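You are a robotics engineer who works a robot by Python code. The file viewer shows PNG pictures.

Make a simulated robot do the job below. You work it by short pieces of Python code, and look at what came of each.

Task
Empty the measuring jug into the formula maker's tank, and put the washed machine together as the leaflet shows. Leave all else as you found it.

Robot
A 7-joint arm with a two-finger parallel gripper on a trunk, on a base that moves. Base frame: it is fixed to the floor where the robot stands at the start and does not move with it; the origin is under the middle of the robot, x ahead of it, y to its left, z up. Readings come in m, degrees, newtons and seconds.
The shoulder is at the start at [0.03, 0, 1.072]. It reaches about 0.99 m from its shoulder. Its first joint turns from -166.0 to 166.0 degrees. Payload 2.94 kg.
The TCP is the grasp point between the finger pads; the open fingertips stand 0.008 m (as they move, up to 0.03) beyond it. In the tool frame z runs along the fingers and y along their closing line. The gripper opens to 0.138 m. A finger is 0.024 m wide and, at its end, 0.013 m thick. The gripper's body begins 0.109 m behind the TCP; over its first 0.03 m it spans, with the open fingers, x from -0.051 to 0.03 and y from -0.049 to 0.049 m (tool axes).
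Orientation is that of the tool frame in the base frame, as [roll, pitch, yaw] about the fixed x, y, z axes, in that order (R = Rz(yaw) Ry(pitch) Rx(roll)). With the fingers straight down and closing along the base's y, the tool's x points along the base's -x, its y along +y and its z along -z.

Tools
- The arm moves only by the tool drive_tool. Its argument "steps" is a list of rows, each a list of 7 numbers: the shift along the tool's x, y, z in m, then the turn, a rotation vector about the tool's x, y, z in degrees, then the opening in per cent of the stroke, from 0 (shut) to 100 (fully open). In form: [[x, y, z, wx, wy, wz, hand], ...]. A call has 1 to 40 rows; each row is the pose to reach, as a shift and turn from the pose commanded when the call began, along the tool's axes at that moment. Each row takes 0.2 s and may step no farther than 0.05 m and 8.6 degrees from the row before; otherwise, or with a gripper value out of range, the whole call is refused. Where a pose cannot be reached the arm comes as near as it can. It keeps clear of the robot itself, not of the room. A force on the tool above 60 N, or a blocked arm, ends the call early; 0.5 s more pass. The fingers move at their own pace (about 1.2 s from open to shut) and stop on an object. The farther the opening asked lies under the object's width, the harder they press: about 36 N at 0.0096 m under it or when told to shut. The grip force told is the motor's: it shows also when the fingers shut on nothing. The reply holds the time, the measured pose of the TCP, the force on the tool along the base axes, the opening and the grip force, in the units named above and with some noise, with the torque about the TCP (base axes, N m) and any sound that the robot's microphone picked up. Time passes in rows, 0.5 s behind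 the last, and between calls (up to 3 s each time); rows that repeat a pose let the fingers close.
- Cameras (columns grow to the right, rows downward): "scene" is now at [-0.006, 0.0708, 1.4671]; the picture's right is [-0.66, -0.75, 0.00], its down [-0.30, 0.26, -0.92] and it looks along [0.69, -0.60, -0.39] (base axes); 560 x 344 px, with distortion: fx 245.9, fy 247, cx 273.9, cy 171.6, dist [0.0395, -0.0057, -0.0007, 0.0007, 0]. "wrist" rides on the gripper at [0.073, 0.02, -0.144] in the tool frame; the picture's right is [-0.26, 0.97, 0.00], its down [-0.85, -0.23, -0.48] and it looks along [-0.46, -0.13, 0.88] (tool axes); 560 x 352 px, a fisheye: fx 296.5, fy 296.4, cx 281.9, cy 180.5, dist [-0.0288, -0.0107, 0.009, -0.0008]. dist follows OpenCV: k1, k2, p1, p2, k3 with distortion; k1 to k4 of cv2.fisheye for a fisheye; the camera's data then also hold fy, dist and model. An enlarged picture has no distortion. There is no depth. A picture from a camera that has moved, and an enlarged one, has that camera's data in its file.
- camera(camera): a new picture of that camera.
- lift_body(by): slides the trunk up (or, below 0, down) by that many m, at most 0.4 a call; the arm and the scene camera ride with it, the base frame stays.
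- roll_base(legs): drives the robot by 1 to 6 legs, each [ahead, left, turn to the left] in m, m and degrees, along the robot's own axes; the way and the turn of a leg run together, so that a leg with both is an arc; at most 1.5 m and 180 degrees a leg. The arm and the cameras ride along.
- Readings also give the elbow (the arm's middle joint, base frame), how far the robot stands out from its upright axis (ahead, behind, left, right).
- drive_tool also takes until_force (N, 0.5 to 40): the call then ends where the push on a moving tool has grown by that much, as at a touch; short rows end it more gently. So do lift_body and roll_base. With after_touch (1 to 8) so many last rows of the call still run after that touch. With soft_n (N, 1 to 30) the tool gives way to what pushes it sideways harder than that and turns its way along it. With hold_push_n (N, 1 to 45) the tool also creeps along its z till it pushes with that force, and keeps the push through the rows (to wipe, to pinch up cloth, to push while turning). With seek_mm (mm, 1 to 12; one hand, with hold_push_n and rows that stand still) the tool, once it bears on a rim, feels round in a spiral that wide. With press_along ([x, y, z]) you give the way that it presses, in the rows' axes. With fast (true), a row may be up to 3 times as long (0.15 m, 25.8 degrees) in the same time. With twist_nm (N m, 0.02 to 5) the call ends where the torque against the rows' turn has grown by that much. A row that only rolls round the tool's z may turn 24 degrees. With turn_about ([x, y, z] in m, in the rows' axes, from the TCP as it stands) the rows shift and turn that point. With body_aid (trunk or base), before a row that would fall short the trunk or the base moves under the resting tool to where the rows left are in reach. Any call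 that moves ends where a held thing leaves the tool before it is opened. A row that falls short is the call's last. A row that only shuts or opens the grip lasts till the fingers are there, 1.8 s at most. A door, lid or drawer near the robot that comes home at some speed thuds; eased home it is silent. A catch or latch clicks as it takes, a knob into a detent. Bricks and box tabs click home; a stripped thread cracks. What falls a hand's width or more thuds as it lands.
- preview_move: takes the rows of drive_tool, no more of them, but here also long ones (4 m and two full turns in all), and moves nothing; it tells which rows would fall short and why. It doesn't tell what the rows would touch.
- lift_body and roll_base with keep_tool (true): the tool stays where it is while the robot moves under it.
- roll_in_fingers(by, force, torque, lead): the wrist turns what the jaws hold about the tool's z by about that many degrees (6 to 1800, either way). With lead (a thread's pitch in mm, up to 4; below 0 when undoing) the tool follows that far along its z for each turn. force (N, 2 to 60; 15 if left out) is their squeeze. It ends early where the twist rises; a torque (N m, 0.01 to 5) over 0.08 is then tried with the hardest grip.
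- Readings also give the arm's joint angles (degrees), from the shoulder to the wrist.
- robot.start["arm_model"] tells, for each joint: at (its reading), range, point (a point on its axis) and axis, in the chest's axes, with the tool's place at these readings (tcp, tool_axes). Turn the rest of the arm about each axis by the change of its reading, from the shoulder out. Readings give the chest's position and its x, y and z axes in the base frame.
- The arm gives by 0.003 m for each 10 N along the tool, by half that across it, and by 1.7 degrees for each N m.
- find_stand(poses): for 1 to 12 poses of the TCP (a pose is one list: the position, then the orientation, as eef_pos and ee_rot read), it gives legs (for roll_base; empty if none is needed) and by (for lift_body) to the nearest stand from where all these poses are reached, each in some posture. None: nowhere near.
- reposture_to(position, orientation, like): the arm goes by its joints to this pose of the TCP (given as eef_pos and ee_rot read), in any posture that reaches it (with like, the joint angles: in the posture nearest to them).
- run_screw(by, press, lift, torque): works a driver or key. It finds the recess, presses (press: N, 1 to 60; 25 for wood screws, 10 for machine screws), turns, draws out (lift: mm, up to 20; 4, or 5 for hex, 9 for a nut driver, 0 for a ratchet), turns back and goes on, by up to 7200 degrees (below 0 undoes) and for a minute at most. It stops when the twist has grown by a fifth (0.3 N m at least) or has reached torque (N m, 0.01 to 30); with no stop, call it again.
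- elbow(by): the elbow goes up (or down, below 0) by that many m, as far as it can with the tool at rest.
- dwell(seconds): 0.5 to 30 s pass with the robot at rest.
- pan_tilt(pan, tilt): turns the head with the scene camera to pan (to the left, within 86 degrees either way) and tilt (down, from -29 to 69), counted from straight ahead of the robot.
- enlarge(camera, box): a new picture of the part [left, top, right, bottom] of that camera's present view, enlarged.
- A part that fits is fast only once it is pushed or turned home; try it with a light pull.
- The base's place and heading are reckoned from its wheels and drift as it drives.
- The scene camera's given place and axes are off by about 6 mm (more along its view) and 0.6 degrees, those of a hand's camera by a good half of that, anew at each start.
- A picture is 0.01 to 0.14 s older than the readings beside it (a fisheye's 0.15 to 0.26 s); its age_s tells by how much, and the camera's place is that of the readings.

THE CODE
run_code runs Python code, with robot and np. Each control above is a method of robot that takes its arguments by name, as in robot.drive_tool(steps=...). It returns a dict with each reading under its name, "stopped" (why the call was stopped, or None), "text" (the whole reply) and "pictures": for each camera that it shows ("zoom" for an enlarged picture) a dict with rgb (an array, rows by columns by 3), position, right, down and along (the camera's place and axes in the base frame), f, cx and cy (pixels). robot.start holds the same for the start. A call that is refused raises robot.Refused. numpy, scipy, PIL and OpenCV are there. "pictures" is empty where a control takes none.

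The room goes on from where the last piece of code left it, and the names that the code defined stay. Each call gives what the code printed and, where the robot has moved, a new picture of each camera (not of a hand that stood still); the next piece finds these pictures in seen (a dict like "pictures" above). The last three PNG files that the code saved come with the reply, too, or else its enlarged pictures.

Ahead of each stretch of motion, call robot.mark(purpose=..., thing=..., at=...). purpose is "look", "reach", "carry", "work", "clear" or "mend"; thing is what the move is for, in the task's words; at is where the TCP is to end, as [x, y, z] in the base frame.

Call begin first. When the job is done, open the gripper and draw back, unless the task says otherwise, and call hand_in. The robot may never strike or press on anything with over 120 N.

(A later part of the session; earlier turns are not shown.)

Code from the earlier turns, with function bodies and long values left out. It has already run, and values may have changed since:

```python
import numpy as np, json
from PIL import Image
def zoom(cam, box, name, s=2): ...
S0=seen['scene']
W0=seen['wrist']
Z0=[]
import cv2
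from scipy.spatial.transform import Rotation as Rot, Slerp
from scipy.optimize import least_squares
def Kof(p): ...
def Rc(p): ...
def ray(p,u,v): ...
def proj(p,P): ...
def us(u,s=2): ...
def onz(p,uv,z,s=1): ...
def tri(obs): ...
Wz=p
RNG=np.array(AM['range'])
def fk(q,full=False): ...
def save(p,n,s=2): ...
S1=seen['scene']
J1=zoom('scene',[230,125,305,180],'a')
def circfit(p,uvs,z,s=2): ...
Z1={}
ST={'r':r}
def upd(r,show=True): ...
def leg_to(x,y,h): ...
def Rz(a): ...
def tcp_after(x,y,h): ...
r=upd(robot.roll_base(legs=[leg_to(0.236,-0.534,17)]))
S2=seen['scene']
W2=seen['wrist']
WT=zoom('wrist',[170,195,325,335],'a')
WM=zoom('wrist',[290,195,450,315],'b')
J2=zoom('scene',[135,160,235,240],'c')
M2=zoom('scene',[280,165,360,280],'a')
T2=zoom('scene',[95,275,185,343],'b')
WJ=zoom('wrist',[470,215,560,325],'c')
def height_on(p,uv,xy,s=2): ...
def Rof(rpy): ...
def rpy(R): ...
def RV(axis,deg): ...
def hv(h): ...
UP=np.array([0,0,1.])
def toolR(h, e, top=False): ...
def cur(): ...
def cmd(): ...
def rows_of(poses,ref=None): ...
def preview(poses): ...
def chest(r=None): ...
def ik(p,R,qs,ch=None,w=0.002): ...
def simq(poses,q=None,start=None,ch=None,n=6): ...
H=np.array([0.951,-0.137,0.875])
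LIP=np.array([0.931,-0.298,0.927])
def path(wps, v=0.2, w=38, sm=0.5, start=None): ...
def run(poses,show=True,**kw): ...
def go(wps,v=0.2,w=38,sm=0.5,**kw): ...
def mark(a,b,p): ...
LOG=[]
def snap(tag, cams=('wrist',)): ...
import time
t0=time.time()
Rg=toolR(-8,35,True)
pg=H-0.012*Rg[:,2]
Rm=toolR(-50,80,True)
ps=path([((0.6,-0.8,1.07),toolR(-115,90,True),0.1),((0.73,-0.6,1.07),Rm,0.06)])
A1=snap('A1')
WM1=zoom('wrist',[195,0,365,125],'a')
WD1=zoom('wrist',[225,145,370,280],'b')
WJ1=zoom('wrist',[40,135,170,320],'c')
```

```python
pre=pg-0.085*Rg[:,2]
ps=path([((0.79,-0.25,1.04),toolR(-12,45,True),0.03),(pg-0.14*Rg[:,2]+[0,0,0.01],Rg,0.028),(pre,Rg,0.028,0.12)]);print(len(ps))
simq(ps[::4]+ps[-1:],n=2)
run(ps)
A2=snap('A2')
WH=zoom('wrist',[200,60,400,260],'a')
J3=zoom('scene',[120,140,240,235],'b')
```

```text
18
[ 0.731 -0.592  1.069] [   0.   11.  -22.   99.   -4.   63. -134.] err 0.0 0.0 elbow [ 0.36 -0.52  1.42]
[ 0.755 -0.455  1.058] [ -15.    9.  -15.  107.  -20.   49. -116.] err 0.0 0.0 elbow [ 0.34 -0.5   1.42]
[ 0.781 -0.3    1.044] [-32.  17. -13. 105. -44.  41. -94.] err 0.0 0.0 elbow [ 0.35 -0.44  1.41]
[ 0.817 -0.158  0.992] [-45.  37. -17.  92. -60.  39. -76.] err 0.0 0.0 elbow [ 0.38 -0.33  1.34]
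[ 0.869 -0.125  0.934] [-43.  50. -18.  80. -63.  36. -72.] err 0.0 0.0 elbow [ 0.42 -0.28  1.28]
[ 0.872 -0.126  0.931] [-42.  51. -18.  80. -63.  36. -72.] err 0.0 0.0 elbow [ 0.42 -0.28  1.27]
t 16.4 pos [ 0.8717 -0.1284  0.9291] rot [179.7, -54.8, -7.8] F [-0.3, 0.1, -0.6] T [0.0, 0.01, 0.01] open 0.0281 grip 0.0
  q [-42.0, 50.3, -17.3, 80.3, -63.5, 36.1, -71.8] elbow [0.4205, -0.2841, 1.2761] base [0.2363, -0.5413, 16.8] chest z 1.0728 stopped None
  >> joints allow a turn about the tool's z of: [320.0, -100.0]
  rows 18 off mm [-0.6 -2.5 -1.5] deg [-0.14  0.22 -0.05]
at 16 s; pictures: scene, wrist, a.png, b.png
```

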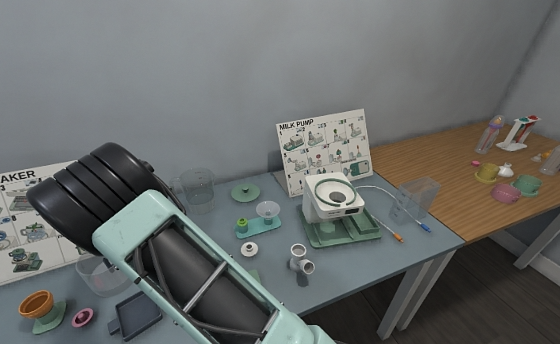

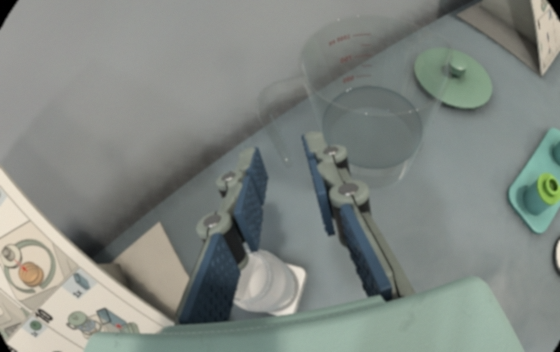

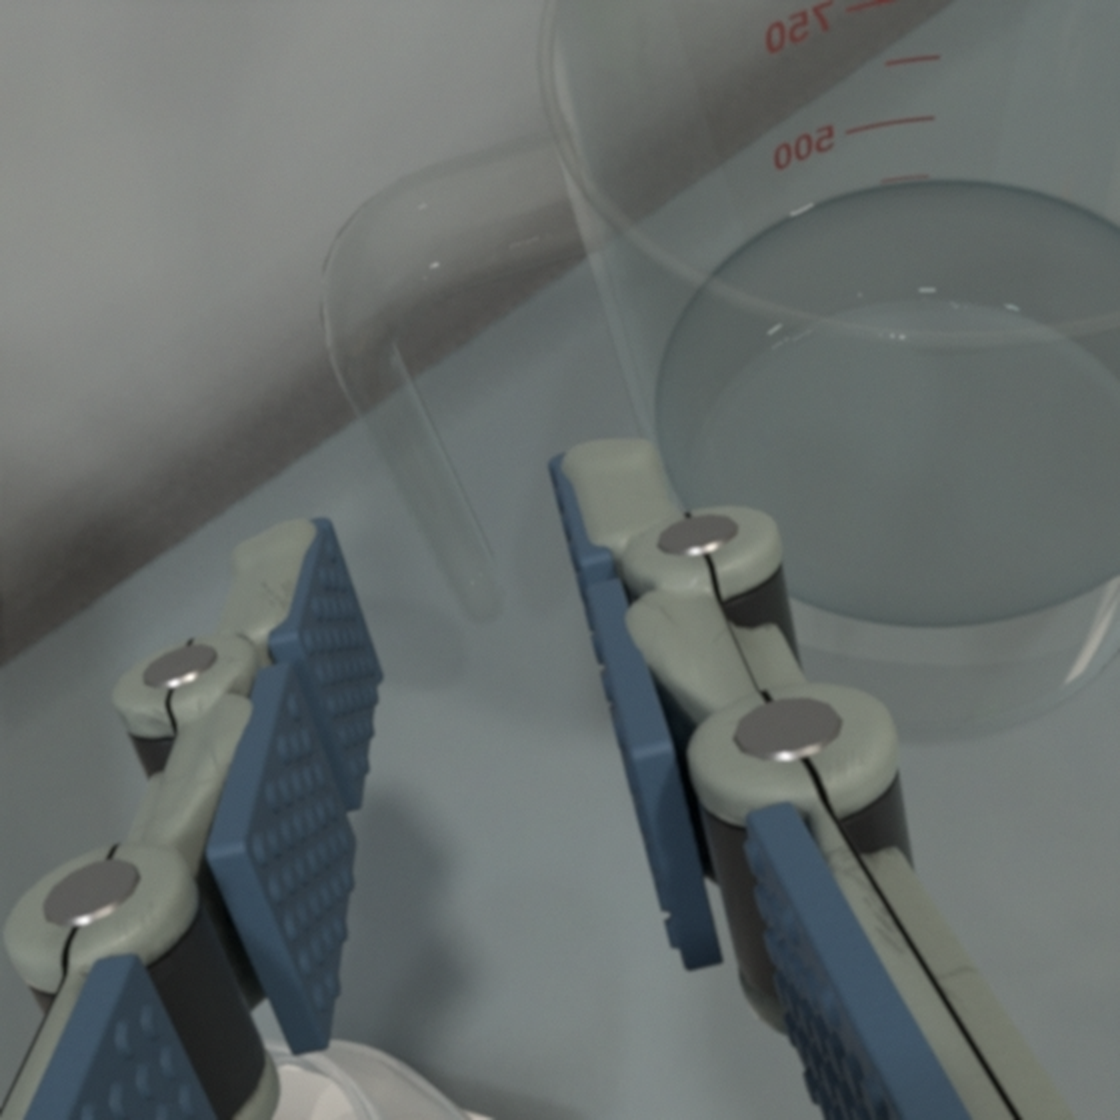

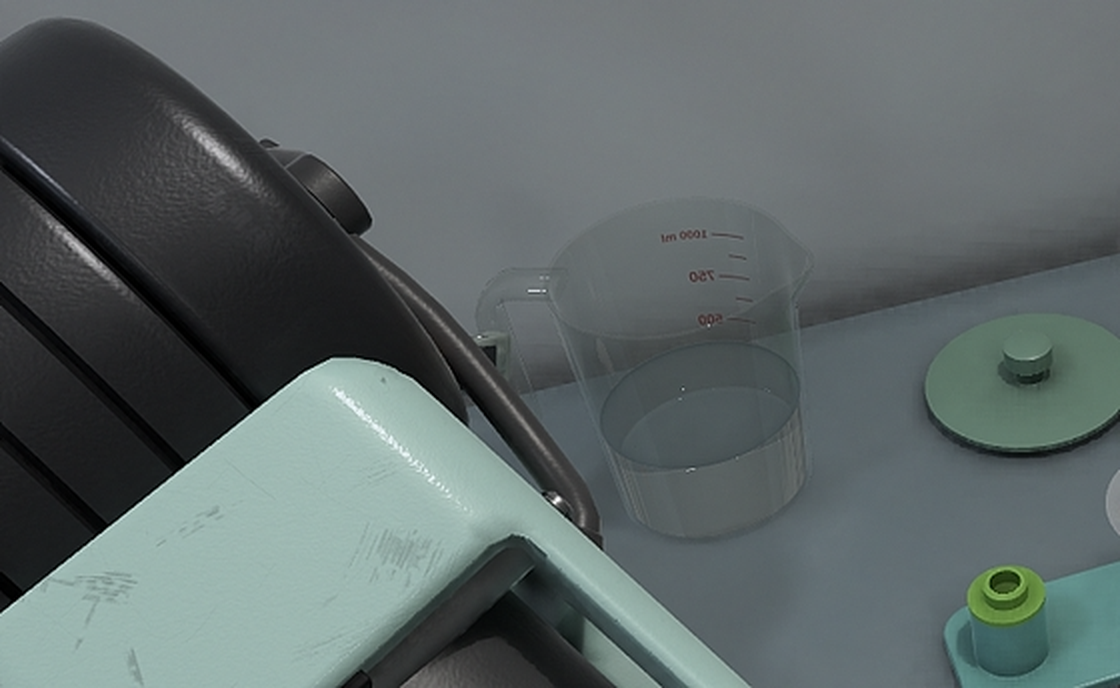

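```python
rr=robot.camera(camera='wrist');print(rr['text'],rr.keys())
p,R=cur()
print('cam in tool',R.T@(WH['position']-p),R.T@(rr['pictures']['wrist']['position']-p), R.T@(ST['r']['pictures']['wrist']['position']-p) if ST['r']['pictures'] else None)
def onplane(pic,uv,P0,n,s=2):
    o,d=ray(pic,*us(uv,s));return o+d*((np.array(P0)-o)@n)/(d@n)
# finger pad corners in the tool frame
for uv,y in [((330,518),-0.014),((382,678),-0.014),((298,632),-0.014),((360,810),-0.014),((245,848),-0.014),((327,1048),-0.014),((549,460),0.014),((632,755),0.014),((686,968),0.014)]:
    for sg in (1,-1):
        X=R.T@(onplane(WH,uv,p+R[:,1]*y*sg,R[:,1])-p)
        if sg==1: print(uv,X)
print('hbot',tri([(J2,(486,354),2),(WH,(483,617),2)]))
print('750',tri([(J2,(684,155),2),(WH,(800,27),2),(WJ,(484,708),2),(WJ1,(489,658),2)]))
print('750w',tri([(WH,(800,27),2),(WJ,(484,708),2),(WJ1,(489,658),2)]))
print('500',tri([(J2,(698,206),2),(WH,(804,149),2)]),tri([(WH,(804,149),2),(WJ,(428,650),2),(WJ1,(558,610),2)]))
K2=zoom('scene',[375,168,455,240],'a')
M3=zoom('scene',[295,168,390,253],'b')
WL=zoom('wrist',[290,0,500,200],'c')
```

```text
taken dict_keys(['stopped', 'text', 'taken', 'pictures'])
cam in tool [ 0.0735  0.0203 -0.1451] [ 0.0735  0.0203 -0.1451] None
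(330, 518) [ 0.0076 -0.014   0.0357]
(382, 678) [-0.0166 -0.014   0.035 ]
(298, 632) [ 0.0099 -0.014  -0.0025]
(360, 810) [-0.0133 -0.014  -0.0031]
(245, 848) [ 0.0113 -0.014  -0.0451]
(327, 1048) [-0.0111 -0.014  -0.0449]
(549, 460) [-0.0129  0.014   0.093 ]
(632, 755) [-0.1256  0.014   0.1772]
(686, 968) [-0.2131  0.014   0.1968]
hbot (array([ 0.9485, -0.1332,  0.8077]), [0.0026, 0.0026])
750 (array([ 0.995 , -0.2234,  0.879 ]), [0.0036, 0.0027, 0.0026, 0.0045])
750w (array([ 0.9953, -0.2214,  0.8783]), [0.0006, 0.0037, 0.0036])
500 (array([ 1.0037, -0.2251,  0.8425]), [0.0017, 0.0017]) (array([ 0.9943, -0.2219,  0.85  ]), [0.0008, 0.0037, 0.0036])
at 16 s; pictures: a.png, b.png, c.png
```

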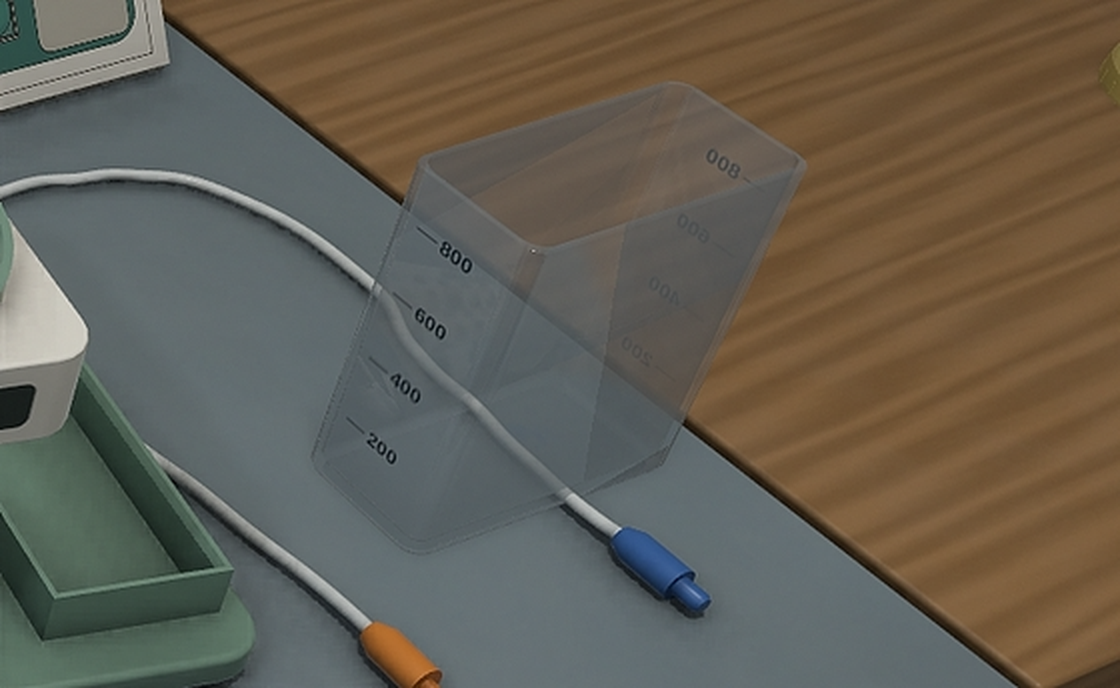

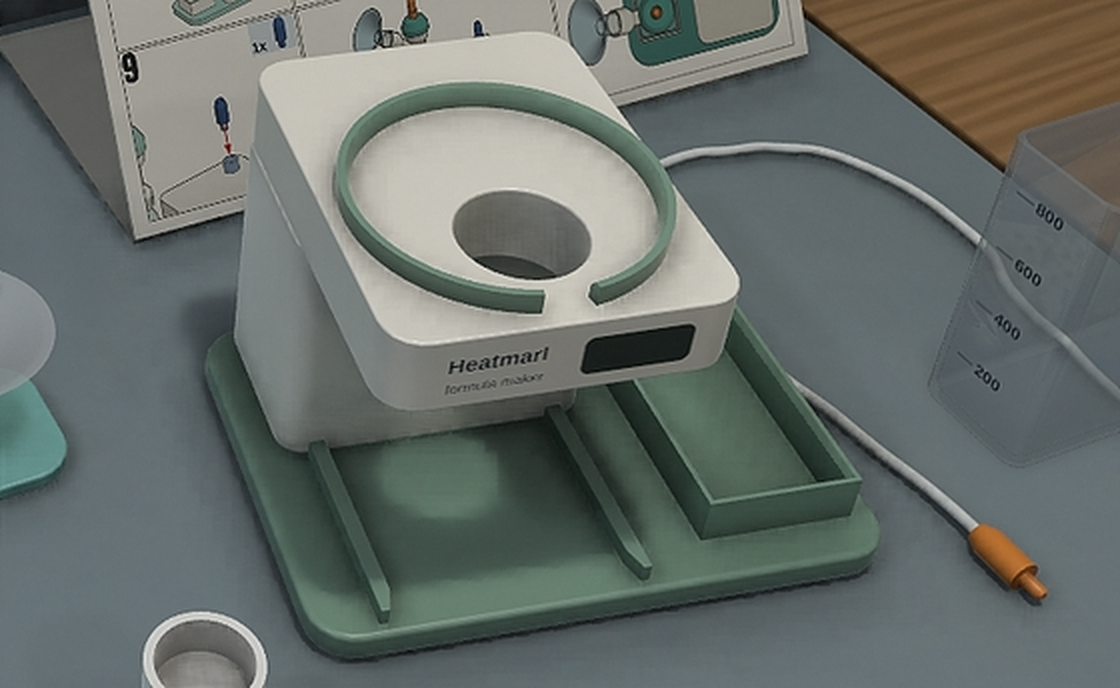

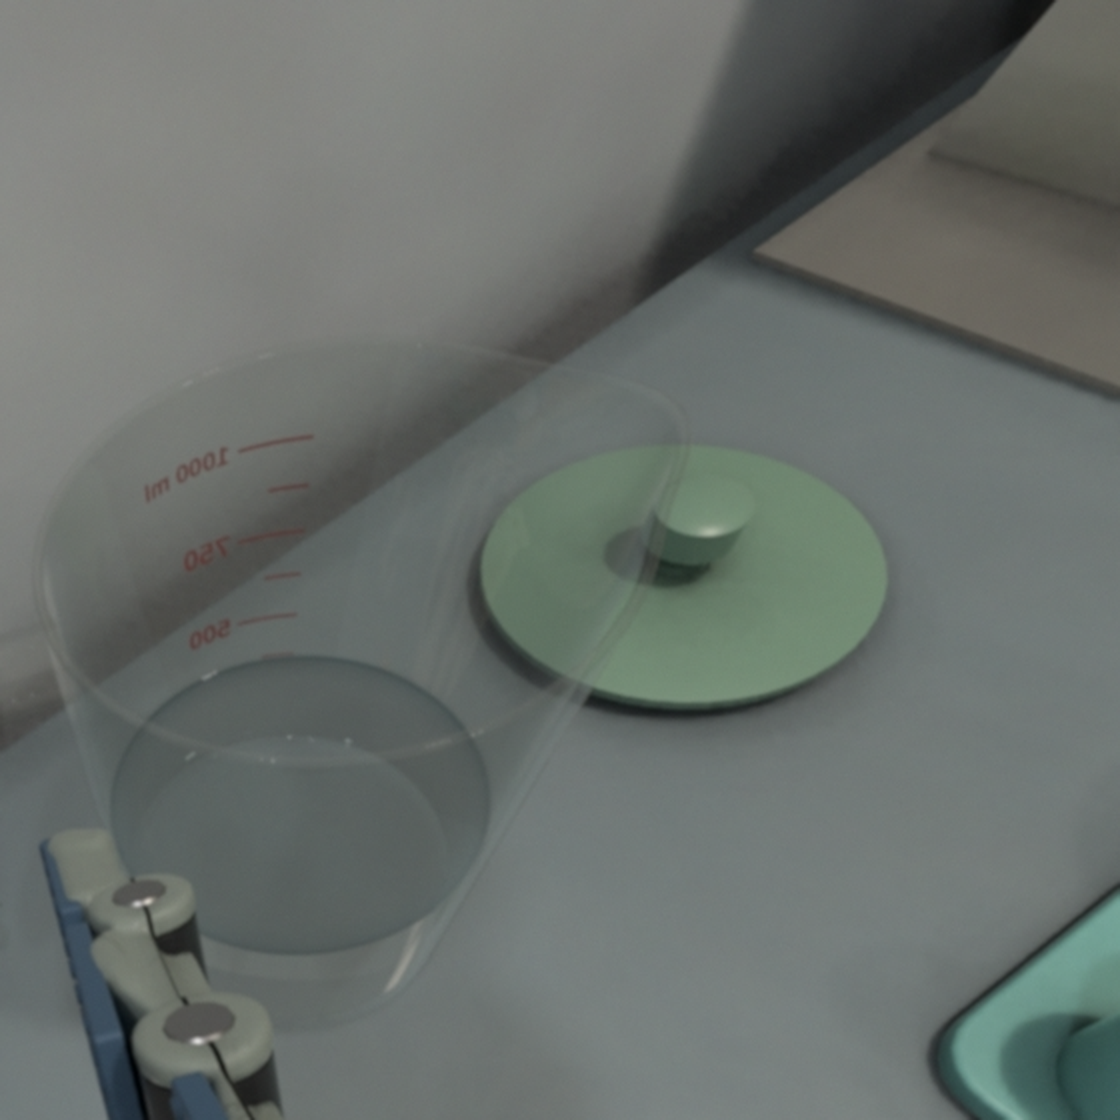

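```python
for pics,full in [((WT,WM,WJ),W2),((WM1,WD1,WJ1),A1['wrist']),((WH,WL),A2['wrist']),((Wz,),W0)]:
    for q in pics+(full,): q['Rb']=Rc(full);q['cam']='wrist'
for L_ in LOG:
    for q in L_['wrist_tiles']+[L_['wrist']]: q['Rb']=Rc(L_['wrist']);q['cam']='wrist'
for q in [S0,S1,S2,J1,J2,J3,M2,M3,K2,T2]+Z0+list(Z1.values()): q['Rb']=Rc(q);q['cam']='scene'
R00=Rof(robot.start['ee_rot']);w00=robot.start['pictures']['wrist']
TC_p=R00.T@(w00['position']-np.array(robot.start['eef_pos']));TC_R=R00.T@Rc(w00);print(TC_p,TC_R)
def tool_of(pic):
    R=pic['Rb']@TC_R.T;return pic['position']-R@TC_p,R
CAL={'wrist':np.zeros(6),'scene':np.zeros(6)}
def cor(p,cal=None):
    c=(cal or CAL)[p['cam']];Rb=p['Rb'];D=Rb@Rot.from_rotvec(c[3:]).as_matrix()@Rb.T
    q=dict(p);q['position']=p['position']+Rb@c[:3]
    for k in ('right','down','along'): q[k]=D@p[k]
    return q
OBS={
'knob':[(J2,(1075,238)),(WJ1,(692,203)),(WL,(705,505))],
'valve':[(J2,(1049,518)),(WJ,(283,343))],
'750':[(J2,(684,155)),(WH,(800,27)),(WJ,(484,708)),(WJ1,(489,658))],
'500':[(J2,(698,206)),(WH,(804,149)),(WJ,(428,650)),(WJ1,(558,610))],
'disc':[(M2,(134,487)),(WD1,(182,668))],
'pump':[(M2,(431,508)),(WD1,(774,312))],
'nR':[(M3,(597,290)),(WM,(846,736)),(WM1,(945,484))],
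'nL':[(M3,(546,296)),(WM1,(891,628))],
'lrail':[(M3,(384,623)),(WM,(817,254))],
'rrail':[(M3,(645,578)),(WM,(443,279))],
'sFL':[(M3,(711,503)),(WM,(347,368))],
'sFR':[(M3,(861,483)),(WM,(115,382))],
'bplug':[(K2,(706,603)),(WT,(345,212))],
'oplug':[(M3,(1041,593)),(WT,(760,114))],
'st1':[(M2,(273,46)),(WL,(752,251))],
'st2':[(J2,(105,411)),(WJ,(836,491)),(WJ1,(666,967))],
't8':[(K2,(456,257)),(WT,(670,742))],
't2':[(K2,(382,449)),(WT,(695,457))],
}
FING=[(WH,[((180,666),(698,535)),((92,892),(788,728))],0.014,[((330,518),(382,678),(549,460)),((245,848),(327,1048),(632,755))])]
def bundle(verbose=True):
    names=list(OBS);X0=np.array([tri([(p,uv,2) for p,uv in OBS[n]])[0] for n in names])
    F0=[0.013,0.024,0.0,0.013,0.024,-0.045,0.011,0.03,0.011,-0.045]
    def res(x,det=False):
        cal={'wrist':x[:6],'scene':x[6:12]};F=x[12:22];X=x[22:].reshape(-1,3)
        out=[x[:3]/0.003,x[3:6]/np.radians(0.35),x[6:9]/[0.006,0.006,0.01],x[9:12]/np.radians(0.6)];cache={}
        def C(p):
            if id(p) not in cache: cache[id(p)]=cor(p,cal)
            return cache[id(p)]
        def err(p,uv,P):
            q=C(p);return (proj(q,P)[0]-us(uv))/q['f']*np.linalg.norm(P-q['position'])
        for n,P in zip(names,X):
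            es=[err(p,uv,P) for p,uv in OBS[n]];out+=[e/0.0007 for e in es]
            if det: print(n,P,np.round([np.linalg.norm(e)*1000 for e in es],1))
        for pic,pins,hy,pads in FING:
            p,R=tool_of(pic);es=[]
            for i,(a,b) in enumerate(pins):
                es+=[err(pic,a,p+R@(F[3*i:3*i+3]*[1,-1,1])),err(pic,b,p+R@F[3*i:3*i+3])]
            for i,(a,b,c) in enumerate(pads):
                w,z=F[6+2*i:8+2*i];es+=[err(pic,a,p+R@[w,-hy,z]),err(pic,b,p+R@[-w,-hy,z]),err(pic,c,p+R@[w,hy,z])]
            out+=[e/0.0006 for e in es]
            if det: print('fing',F,np.round([np.linalg.norm(e)*1000 for e in es],1))
        return np.concatenate(out)
    s=least_squares(res,np.r_[np.zeros(12),F0,X0.ravel()],x_scale=0.001,loss='soft_l1',f_scale=2)
    if verbose: res(s.x,True)
    sd=np.sqrt(np.diag(np.linalg.inv(s.jac.T@s.jac)))
    CAL['wrist']=s.x[:6];CAL['scene']=s.x[6:12]
    for k,i in (('wrist',0),('scene',6)): print(k,s.x[i:i+3]*1000,np.degrees(s.x[i+3:i+6]),'sd',sd[i:i+3]*1000,np.degrees(sd[i+3:i+6]))
    return dict(zip(names,s.x[22:].reshape(-1,3)))
PTS=bundle()
print(tool_of(WH),cur()[0],ST['cmd'][0])
```

```text
[ 0.0729  0.0194 -0.1452] [[-0.2618 -0.848  -0.4607]
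 [ 0.9651 -0.2306 -0.124 ]
 [-0.0011 -0.4771  0.8788]]
knob [ 0.9977 -0.3897  0.8235] [1.5 0.8 0.3]
valve [ 0.7958 -0.385   0.8436] [0.2 0.1]
750 [ 0.9909 -0.2201  0.8855] [0.3 0.3 0.6 1. ]
500 [ 0.9893 -0.2211  0.8578] [0.6 0.6 0.4 0.5]
disc [ 0.7143 -0.4069  0.8095] [0.5 0.5]
pump [ 0.6492 -0.5524  0.8624] [0.6 0.6]
nR [ 0.7217 -0.7005  0.9668] [1.5 1.  1.5]
nL [ 0.7199 -0.681   0.965 ] [0.4 0.4]
lrail [ 0.704  -0.6364  0.808 ] [0.3 0.3]
rrail [ 0.7162 -0.7467  0.81  ] [0.2 0.2]
sFL [ 0.7349 -0.777   0.8305] [0.2 0.2]
sFR [ 0.7429 -0.8442  0.829 ] [0.6 0.7]
bplug [ 0.733  -1.0196  0.8086] [0.5 0.6]
oplug [ 0.7019 -0.9091  0.8021] [0.7 0.9]
st1 [ 1.1357 -0.512   0.794 ] [0. 0.]
st2 [0.939  0.0399 0.7955] [0.6 0.5 0.8]
t8 [ 0.7962 -0.9242  0.9221] [0.3 0.3]
t2 [ 0.7946 -0.9238  0.8312] [0.1 0.1]
fing [ 0.0123  0.0278 -0.0171  0.0124  0.0287 -0.0572  0.0118  0.0171  0.0115 -0.0549] [0.3 0.3 0.3 0.3 0.3 0.3 0.4 2.  2.  2.6]
wrist [-2.1905  4.6469 -9.9231] [ 0.4566  0.3115 -0.2933] sd [0.4539 1.4401 1.008 ] [0.0938 0.0968 0.203 ]
scene [ -4.0005  -3.2845 -12.2883] [ 0.059  -0.0879 -0.4565] sd [2.8662 2.7132 1.9529] [0.1584 0.2087 0.1562]
(array([ 0.8725, -0.1291,  0.9298]), array([[ 0.5686, -0.1382,  0.8109],
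       [-0.0774, -0.9904, -0.1146],
       [ 0.819 ,  0.0024, -0.5739]])) [ 0.8717 -0.1284  0.9291] [ 0.8723 -0.1259  0.9306]
at 16 s; pictures: none, as the robot has not moved
```

```python
A0=LOG[0]
save(A0['wrist_tiles'][9],'a');save(A0['wrist_tiles'][7],'b');save(A0['wrist_tiles'][8],'c')
```

```text
at 16 s; pictures: a.png, b.png, c.png
```

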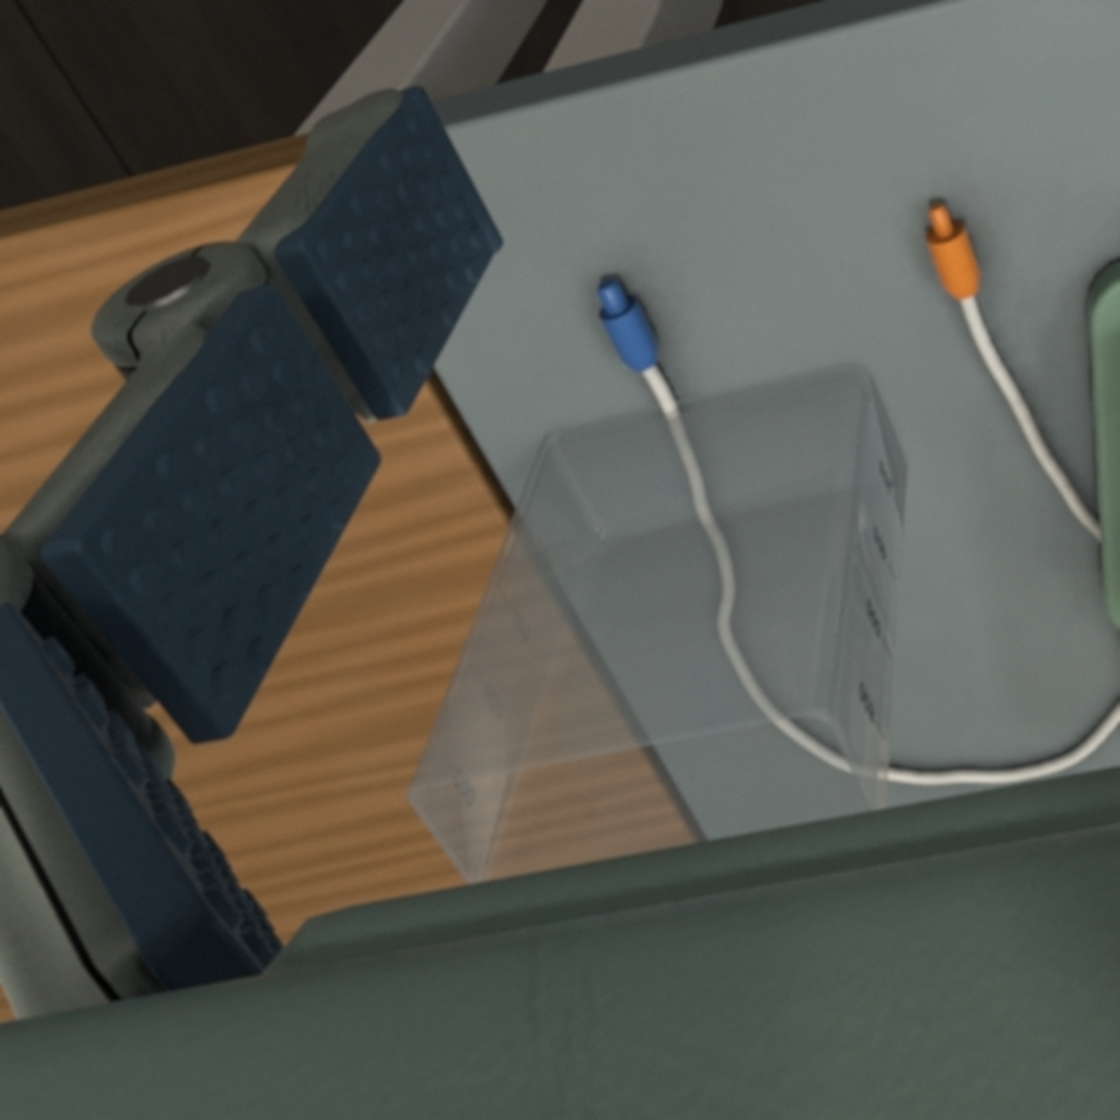

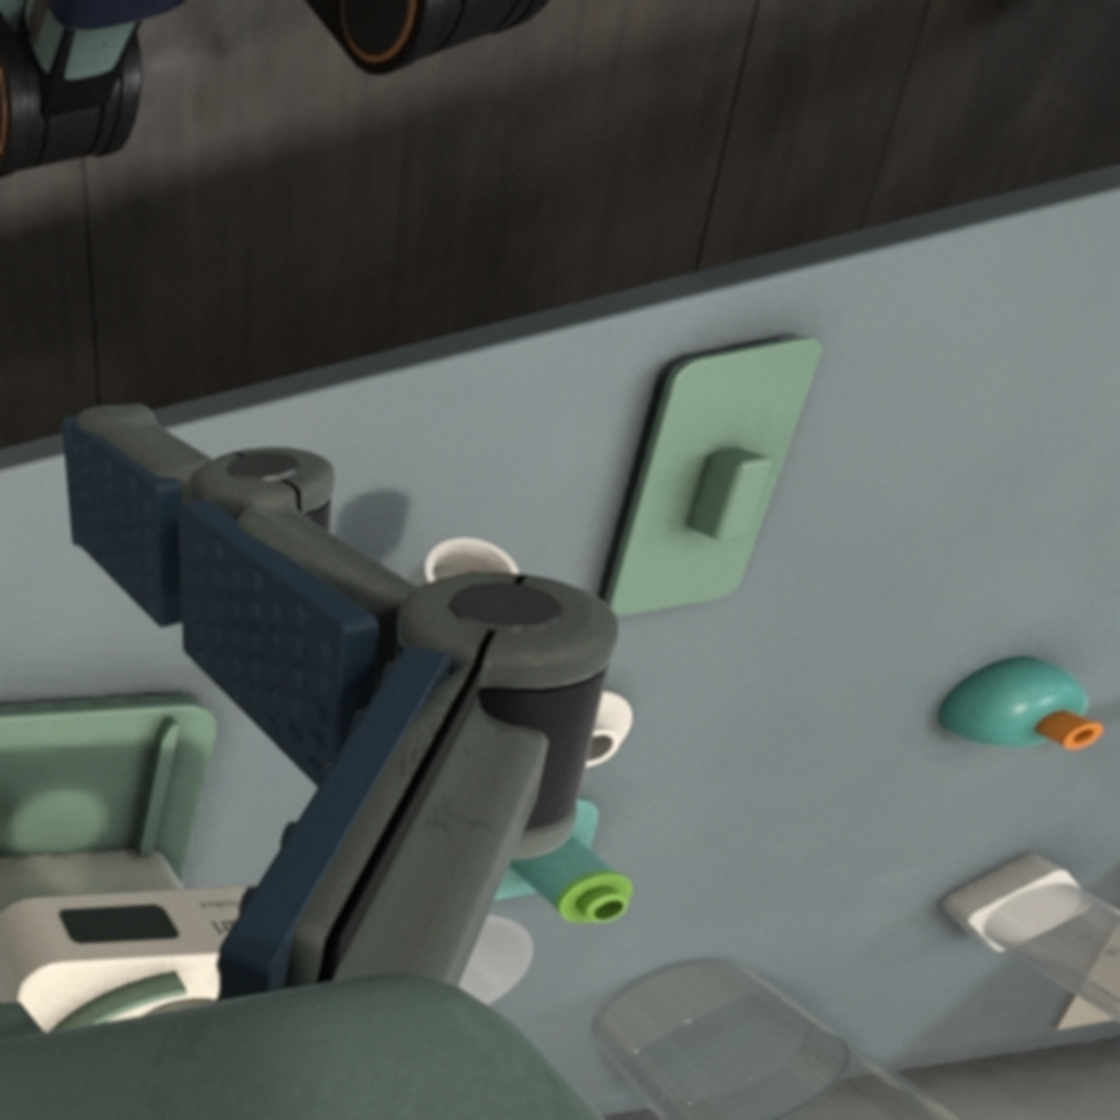

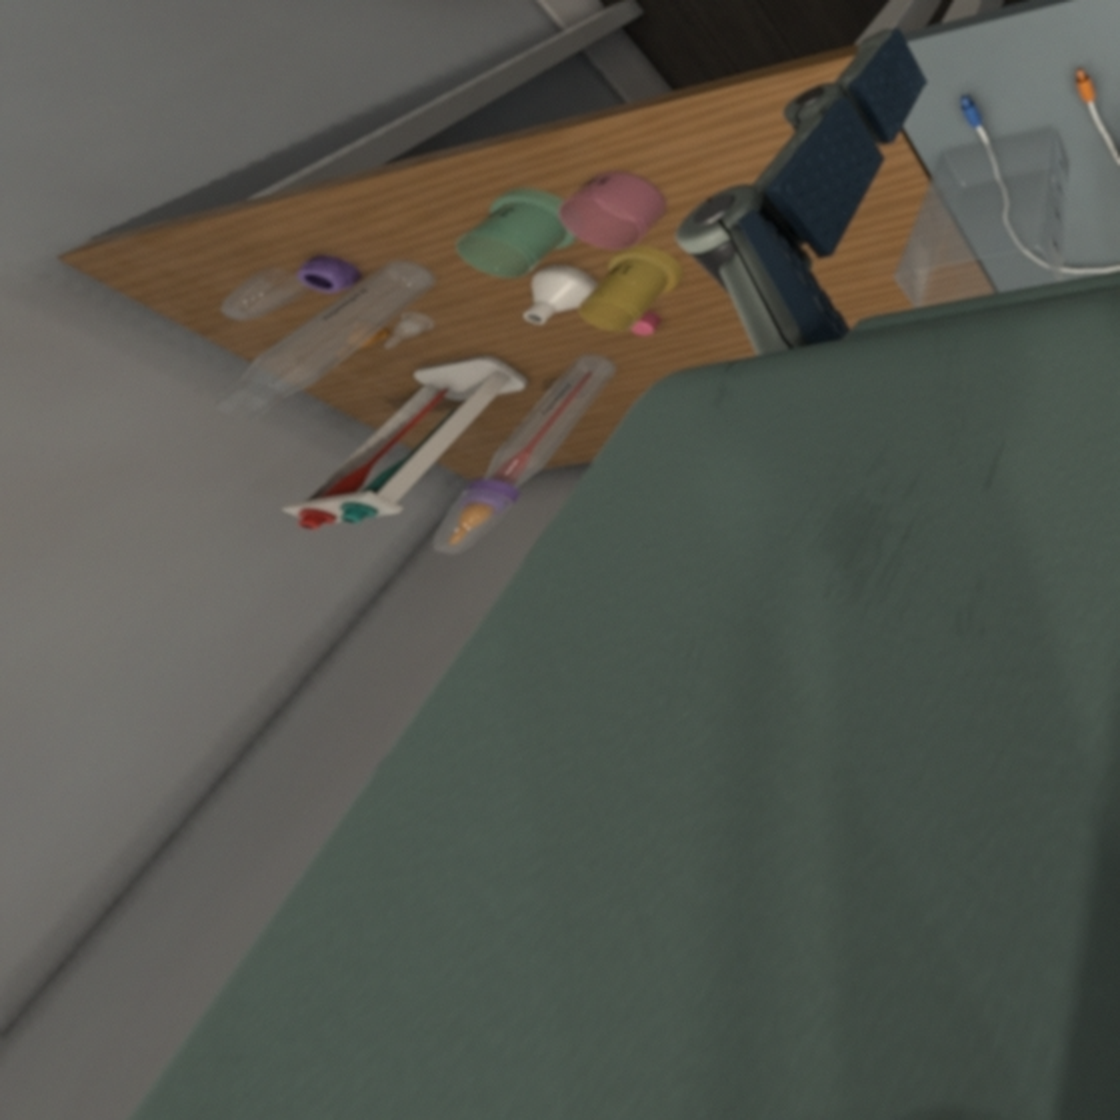

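```python
t7,t8,t9=[A0['wrist_tiles'][i] for i in (7,8,9)]
OBS['disc'].append((t7,(598,747)))
FO=[(t9,0.138,-1,'p1',(167,281)),(t9,0.138,-1,'tt',(424,88)),(t9,0.138,-1,'tb',(503,242)),(t9,0.138,-1,'rt',(78,548)),(t9,0.138,-1,'rb',(228,738)),
(t7,0.138,1,'p1',(263,465)),(t7,0.138,1,'p2',(505,604)),(t7,0.138,1,'tt',(63,424)),(t7,0.138,1,'tb',(72,542)),(t7,0.138,1,'rt',(343,628)),(t8,0.138,-1,'p2',(713,209)),
(WH,0.0281,-1,'p1',(180,666)),(WH,0.0281,1,'p1',(698,535)),(WH,0.0281,-1,'p2',(92,892)),(WH,0.0281,1,'p2',(788,728)),(WH,0.0281,-1,'tt',(330,518)),(WH,0.0281,-1,'tb',(382,678)),(WH,0.0281,1,'tt',(549,460)),
(WH,0.0281,-1,'rt',(245,848)),(WH,0.0281,-1,'rb',(327,1048)),(WH,0.0281,1,'rt',(632,755)),(WH,0.0281,1,'rb',(686,968)),
(WD1,0.0605,1,'p1',(1025,31)),(WD1,0.0605,-1,'tt',(84,112)),(WD1,0.0605,-1,'tb',(173,336)),(WD1,0.0605,1,'rt',(988,340)),(WD1,0.0605,1,'rb',(1044,665)),(WD1,0.0605,-1,'rb',(16,887))]
def bundle(verbose=True):
    names=list(OBS);X0=np.array([tri([(p,uv,2) for p,uv in OBS[n]])[0] for n in names])
    gs=sorted({f[1] for f in FO});ng=len(gs)
    F0=np.r_[0.013,0.014,0.014,0.035,0.075,0.012,0.001,0.072,[0.025]*ng,[0]*ng];nf=len(F0)
    def res(x,det=False):
        cal={'wrist':x[:6],'scene':x[6:12]};F=x[12:12+nf];X=x[12+nf:].reshape(-1,3)
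        out=[x[:3]/0.0035,x[3:6]/np.radians(0.35),x[6:9]/[0.006,0.006,0.01],x[9:12]/np.radians(0.6),F[8+ng:]/0.0005,[(F[8+ng-1]-0.008)/0.001]];cache={}
        def C(p):
            if id(p) not in cache: cache[id(p)]=cor(p,cal)
            return cache[id(p)]
        def err(p,uv,P):
            q=C(p);return (proj(q,P)[0]-us(uv))/q['f']*np.linalg.norm(P-q['position'])
        for n,P in zip(names,X):
            es=[err(p,uv,P) for p,uv in OBS[n]];out+=[e/0.0007 for e in es]
            if det: print(n,P,np.round([np.linalg.norm(e)*1000 for e in es],1))
        es=[]
        for pic,g,sg,k,uv in FO:
            p,R=tool_of(pic);i=gs.index(g);zt=F[8+i];xp,y1,y2,d1,d2,w,dl,d3=F[:8]
            a={'p1':(xp,y1,d1),'p2':(xp,y2,d2),'tt':(w,dl,0),'tb':(-w,dl,0),'rt':(w,dl,d3),'rb':(-w,dl,d3)}[k]
            es.append(err(pic,uv,p+R@[a[0],sg*(g/2+a[1])+F[8+ng+i],zt-a[2]]))
        out+=[e/0.0004 for e in es]
        if det: print('fing',gs,F,np.round([np.linalg.norm(e)*1000 for e in es],1))
        return np.concatenate(out)
    s=least_squares(res,np.r_[np.zeros(12),F0,X0.ravel()],x_scale=0.001,loss='soft_l1',f_scale=2)
    if verbose: res(s.x,True)
    sd=np.sqrt(np.diag(np.linalg.inv(s.jac.T@s.jac)))
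    CAL['wrist']=s.x[:6];CAL['scene']=s.x[6:12]
    for k,i in (('wrist',0),('scene',6)): print(k,s.x[i:i+3]*1000,np.degrees(s.x[i+3:i+6]),'sd',sd[i:i+3]*1000,np.degrees(sd[i+3:i+6]))
    return dict(zip(names,s.x[12+nf:].reshape(-1,3)))
PTS=bundle()
for q,pr in ((W2,A0['pose']),(A1['wrist'],A1['pose']),(WH,A2['pose'])): print((tool_of(q)[0]-pr[0])*1000, np.degrees(Rot.from_matrix(tool_of(q)[1]@pr[1].T).as_rotvec()))
```

```text
knob [ 1.0037 -0.3937  0.8174] [1.5 0.9 0.1]
valve [ 0.8013 -0.3866  0.8374] [0.1 0.1]
750 [ 0.9994 -0.2231  0.8794] [0.5 0.8 0.8 1.7]
500 [ 0.9978 -0.2239  0.8514] [0.7 0.7 0.4 0.8]
disc [ 0.717  -0.4072  0.8059] [0.2 2.8 1.1]
pump [ 0.6517 -0.5532  0.8566] [0.7 0.7]
nR [ 0.7227 -0.703   0.9614] [1.4 0.8 1.2]
nL [ 0.7209 -0.6832  0.9599] [0.3 0.3]
lrail [ 0.7058 -0.6381  0.8018] [0.4 0.4]
rrail [ 0.7167 -0.7491  0.8038] [0.2 0.2]
sFL [ 0.7352 -0.7798  0.8244] [0.2 0.2]
sFR [ 0.7424 -0.8473  0.8229] [0.6 0.7]
bplug [ 0.7301 -1.0231  0.8026] [0.5 0.6]
oplug [ 0.7003 -0.9119  0.7959] [0.7 0.9]
st1 [ 1.1422 -0.5182  0.7868] [0.2 0.1]
st2 [0.9503 0.0391 0.789 ] [0.8 0.8 1.2]
t8 [ 0.7949 -0.9283  0.9163] [0.4 0.4]
t2 [ 0.7932 -0.9278  0.8251] [0.1 0.1]
fing [0.0281, 0.0605, 0.138] [ 0.014   0.0139  0.015   0.0392  0.0793  0.0118  0.0022  0.075   0.0277  0.0274  0.0061 -0.0001  0.0003 -0.0002] [0.3 0.8 0.8 1.1 1.4 0.4 0.1 1.  1.1 1.2 0.2 0.1 0.2 0.2 0.2 1.5 1.5 1.8 0.8 1.  0.4 0.8 0.4 0.4 1.  0.3 0.3 1.6]
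wrist [-2.0846  0.9659 -6.9341] [0.5367 0.0348 0.3297] sd [0.3474 0.5595 0.6516] [0.0703 0.0348 0.065 ]
scene [-8.6265 -2.3281 -9.5684] [ 0.0048  0.4238 -0.0412] sd [2.9202 2.6308 1.6796] [0.1524 0.1814 0.0734]
[ 0.1784 -0.6522  0.1532] [-0.1083  0.0055 -0.0439]
[-1.4943  0.317   1.0885] [-0.0639 -0.1449 -0.0303]
[ 0.8068 -0.7371  0.7085] [ 0.0101 -0.1833  0.1013]
at 16 s; pictures: none, as the robot has not moved
```

```python
def T(*obs): return tri([(cor(p),uv,2) for p,uv in obs])
def Z(p,uv,z): return onz(cor(p),uv,z,2)
def PL(p,uv,P0,n): return onplane(cor(p),uv,P0,n)
def CF(p,uvs,z): return circfit(cor(p),uvs,z)
def zoom(cam, box, name=None, s=2):
    key=(cam,ST['r']['clock'])
    full=robot.camera(camera=cam)['pictures'][cam] if cam=='wrist' else None
    p=robot.enlarge(camera=cam, box=[int(b) for b in box])['pictures']['zoom'];p['cam']=cam;p['Rb']=Rc(full if full else p)
    if name: save(p,name,s)
    return p
hb=T((J2,(486,354)),(WH,(483,617)));print(hb)
print('lip',T((J2,(821,133)),(WL,(688,425))))
for z in (0.925,0.93):
  print('rim',CF(WL,[(35,585),(130,420),(330,342),(110,715),(310,765),(470,730)],z),CF(J2,[(505,170),(560,98),(690,60),(570,220),(660,225)],z))
for z in (0.835,0.84,0.845):
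  print('water',CF(WL,[(110,800),(300,655),(491,800),(305,954),(160,705),(440,905)],z),CF(J2,[(568,325),(720,232),(805,290),(640,387),(620,258),(760,352)],z))
for uv in [(321,300),(345,395),(390,475),(465,610),(398,350),(492,555),(560,170),(655,450)]:
    print(uv,PL(WH,uv,[0.95,-0.134,0.8],hv(-8)))
for z in (0.932,0.936):
    c=np.array([Z(K2,uv,z) for uv in [(418,157),(535,257),(809,160),(680,78)]]);print(c,c.mean(0))
print(T((K2,(535,255)),(WT,(618,745))),T((K2,(807,160)),(WT,(97,852))),T((K2,(420,556)),(WT,(664,311))))
```

```text
(array([ 0.9483, -0.1313,  0.8113]), [0.001, 0.001])
lip (array([ 0.9361, -0.296 ,  0.9293]), [0.0031, 0.0031])
rim (array([ 0.9467, -0.2255]), np.float64(0.0599540346031401), np.float64(0.0012157705141030706)) (array([ 0.9484, -0.2266]), np.float64(0.05945308130361233), np.float64(0.0015838595686176876))
rim (array([ 0.9416, -0.2226]), np.float64(0.05800809927254434), np.float64(0.001176310103916757)) (array([ 0.9414, -0.2286]), np.float64(0.05889167643951512), np.float64(0.0015689034646435701))
water (array([ 0.9464, -0.226 ]), np.float64(0.05206169729921032), np.float64(0.00016489335358375878)) (array([ 0.9468, -0.2243]), np.float64(0.05138792319166674), np.float64(0.001857802666016907))
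water (array([ 0.9432, -0.2242]), np.float64(0.05099507519356096), np.float64(0.00016151507541815185)) (array([ 0.9408, -0.226 ]), np.float64(0.05097317180360296), np.float64(0.0018428083602193487))
water (array([ 0.94  , -0.2223]), np.float64(0.049928453087915985), np.float64(0.00015813679724534235)) (array([ 0.9348, -0.2278]), np.float64(0.050558420415538985), np.float64(0.001827814054420715))
(321, 300) [ 0.9511 -0.126   0.9111]
(345, 395) [ 0.9515 -0.1233  0.8883]
(390, 475) [ 0.9513 -0.1247  0.8637]
(465, 610) [ 0.9509 -0.1275  0.8108]
(398, 350) [ 0.95   -0.1342  0.8955]
(492, 555) [ 0.9496 -0.1368  0.8292]
(560, 170) [ 0.9457 -0.1648  0.9232]
(655, 450) [ 0.9447 -0.1716  0.8504]
[[ 0.8321 -0.9292  0.932 ]
 [ 0.7758 -0.9411  0.932 ]
 [ 0.8184 -1.0683  0.932 ]
 [ 0.8698 -1.0517  0.932 ]] [ 0.824  -0.9976  0.932 ]
[[ 0.8272 -0.9254  0.936 ]
 [ 0.7714 -0.9372  0.936 ]
 [ 0.8136 -1.0634  0.936 ]
 [ 0.8646 -1.047   0.936 ]] [ 0.8192 -0.9933  0.936 ]
(array([ 0.7725, -0.9381,  0.9353]), [0.0005, 0.0005]) (array([ 0.8044, -1.0538,  0.9417]), [0.0017, 0.0017]) (array([ 0.7673, -0.9382,  0.7948]), [0.0002, 0.0002])
at 16 s; pictures: none, as the robot has not moved
```

```python
H=np.array([0.955,-0.1298,0.871]);JC=np.array([0.945,-0.2255,0.787]);LIP=JC+hv(-98)*0.070+[0,0,0.140]
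Rg=toolR(-8,38,True);pg=H-0.011*Rg[:,2]
def pour(th,hd,lip):
    Q=RV(hv(hd+90),th)@Rz(hd+98);return lip+Q@(pg-LIP),Q@Rg,0
TK=np.array([0.818,-0.993,0.936])
L=TK-hv(-72)*0.02+[0,0,0.03]
for hd,dv in [(-90,0),(-75,0.2)]:
    c,C=chest();ch=(c+hv(-73)*dv,C)
    ps=[pour(0,hd,L+[0,0,0.17]),pour(50,hd,L),pour(80,hd,L),pour(105,hd,L-[0,0,0.015])]
    simq(ps,ch=ch)
mark('reach','measuring jug',pg)
go([(pg-0.05*Rg[:,2]+[0,0.001,0],Rg,0.028,0.08),(pg+[0,0.001,0],Rg,0.028,0.05)],sm=0.4)
WH2=zoom('wrist',[190,70,400,280],'a')
```

```text
[ 0.8   -0.808  1.087] [ 113.   27.   69.  110. -164.  -16.  -52.] err 0.0001 0.1 elbow [ 0.27 -0.71  1.39]
[ 0.8   -0.829  1.062] [ 110.   53.   65.   92. -153.  -44.  -41.] err 0.0 0.0 elbow [ 0.27 -0.83  1.28]
[ 0.8   -0.897  1.121] [ 105.   64.   62.   69. -146.  -67.  -20.] err 0.0 0.0 elbow [ 0.3  -0.86  1.21]
[ 0.8   -0.969  1.124] [  98.   78.   61.   46. -139.  -80.   -1.] err 0.0 0.0 elbow [ 0.34 -0.88  1.13]
[ 0.757 -0.817  1.087] [ -25.  -26.  -61.  136. -148.  -16.  -68.] err 0.0 0.0 elbow [ 0.23 -0.84  1.4 ]
[ 0.763 -0.838  1.062] [ -56.  -43. -103.  121. -143.  -43.  -54.] err 0.0 0.0 elbow [ 0.28 -0.98  1.33]
[ 0.78  -0.902  1.121] [ -64.  -53. -112.  102. -139.  -65.  -33.] err 0.0 0.0 elbow [ 0.3  -1.02  1.28]
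[ 0.799 -0.973  1.124] [ -70.  -65. -118.   88. -134.  -75.  -16.] err 0.0 0.0 elbow [ 0.33 -1.06  1.21]
t 18.7 pos [ 0.9474 -0.1291  0.8774] rot [-179.9, -52.1, -8.2] F [0.3, 1.0, -1.0] T [0.03, 0.01, 0.0] open 0.0281 grip 0.0
  q [-31.2, 62.5, -11.4, 62.0, -57.7, 36.0, -83.3] elbow [0.4895, -0.29, 1.2097] base [0.2363, -0.5413, 16.8] chest z 1.0728 stopped None
  >> joints allow a turn about the tool's z of: [320.0, -90.0]
  rows 10 off mm [ 1.  -1.5 -0.4] deg [ 0.05 -0.11 -0.12]
at 19 s; pictures: scene, wrist, a.png
```

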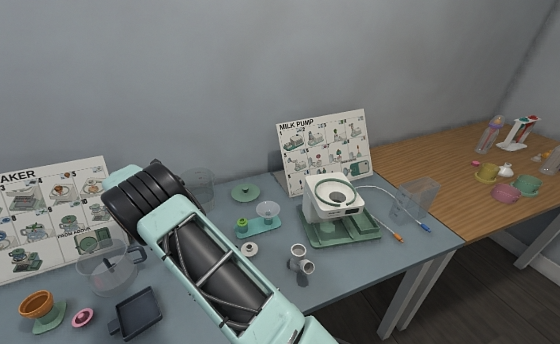

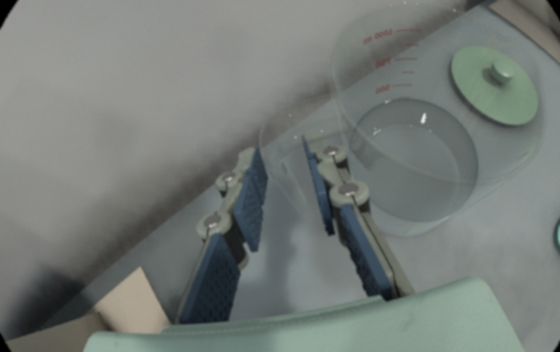

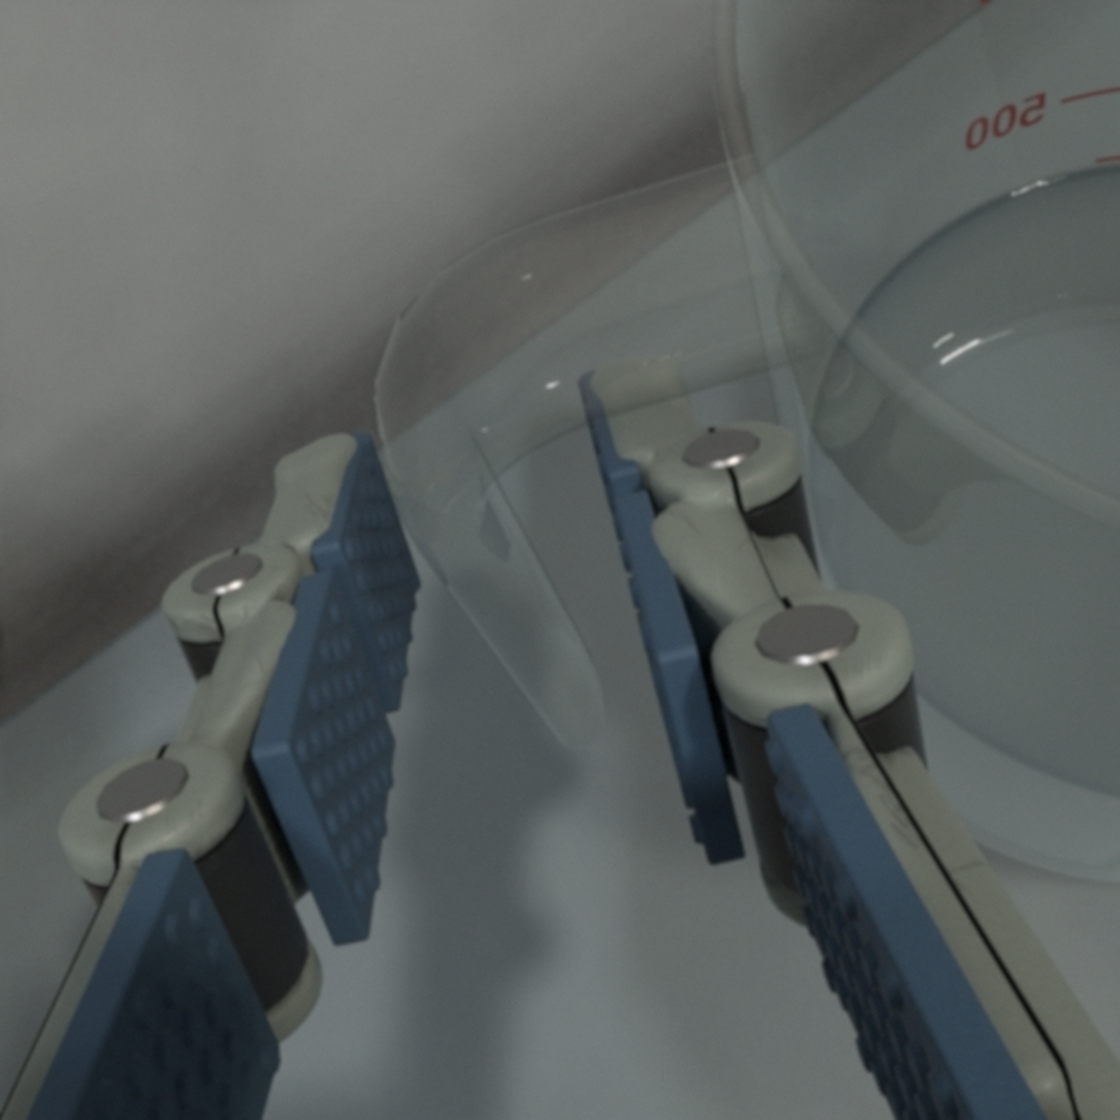

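```python
print(T((WH,(481,612)),(WH2,(578,738))),T((WH,(481,612)),(WH2,(578,738)),(J2,(484,350))))
print(T((WH,(804,149)),(WH2,(1006,121))))
def draw(pic,pts,name,col=(255,0,0),s=2,lines=None,crop=None):
    im=np.array(Image.fromarray(pic['rgb']).resize((pic['rgb'].shape[1]*s,pic['rgb'].shape[0]*s),Image.LANCZOS));q=cor(pic)
    cols=[(255,0,0),(0,255,0),(255,255,0),(0,255,255),(255,0,255)]
    if pts is not None and len(pts):
        for uv in (proj(q,pts)+0.5)*s-0.5: cv2.circle(im,tuple(int(round(a*16)) for a in uv),2*16,col,-1,cv2.LINE_AA,4)
    for i,ln in enumerate(lines or []):
        uv=(proj(q,ln)+0.5)*s-0.5;cv2.polylines(im,[np.round(uv*16).astype(np.int32)],False,cols[i%5],1,cv2.LINE_AA,4)
    im=Image.fromarray(im)
    if crop: im=im.crop(crop)
    im.save(name+'.png')
def circ(c,r,R=np.eye(3),n=73):
    a=np.linspace(0,2*np.pi,n);return np.array(c)+np.c_[np.cos(a)*r,np.sin(a)*r,0*a]@R.T
def rect(c,h,lx,ly,R=None):
    R=Rz(h) if R is None else R
    return np.array(c)+np.array([[1,1,0],[1,-1,0],[-1,-1,0],[-1,1,0],[1,1,0]])*[lx/2,ly/2,0]@R.T
WL2=zoom('wrist',[320,0,555,245])
draw(WL2,[LIP],'a',lines=[circ(JC+[0,0,0.14],0.059),circ(JC+[0,0,0.05],0.0515),circ(JC,0.049)])
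```

```text
(array([ 0.9418, -0.1301,  0.8232]), [0.0006, 0.0006]) (array([ 0.9456, -0.1308,  0.8159]), [0.0004, 0.0021, 0.002])
(array([ 1.0028, -0.225 ,  0.8461]), [0.0004, 0.0004])
at 19 s; pictures: a.png
```

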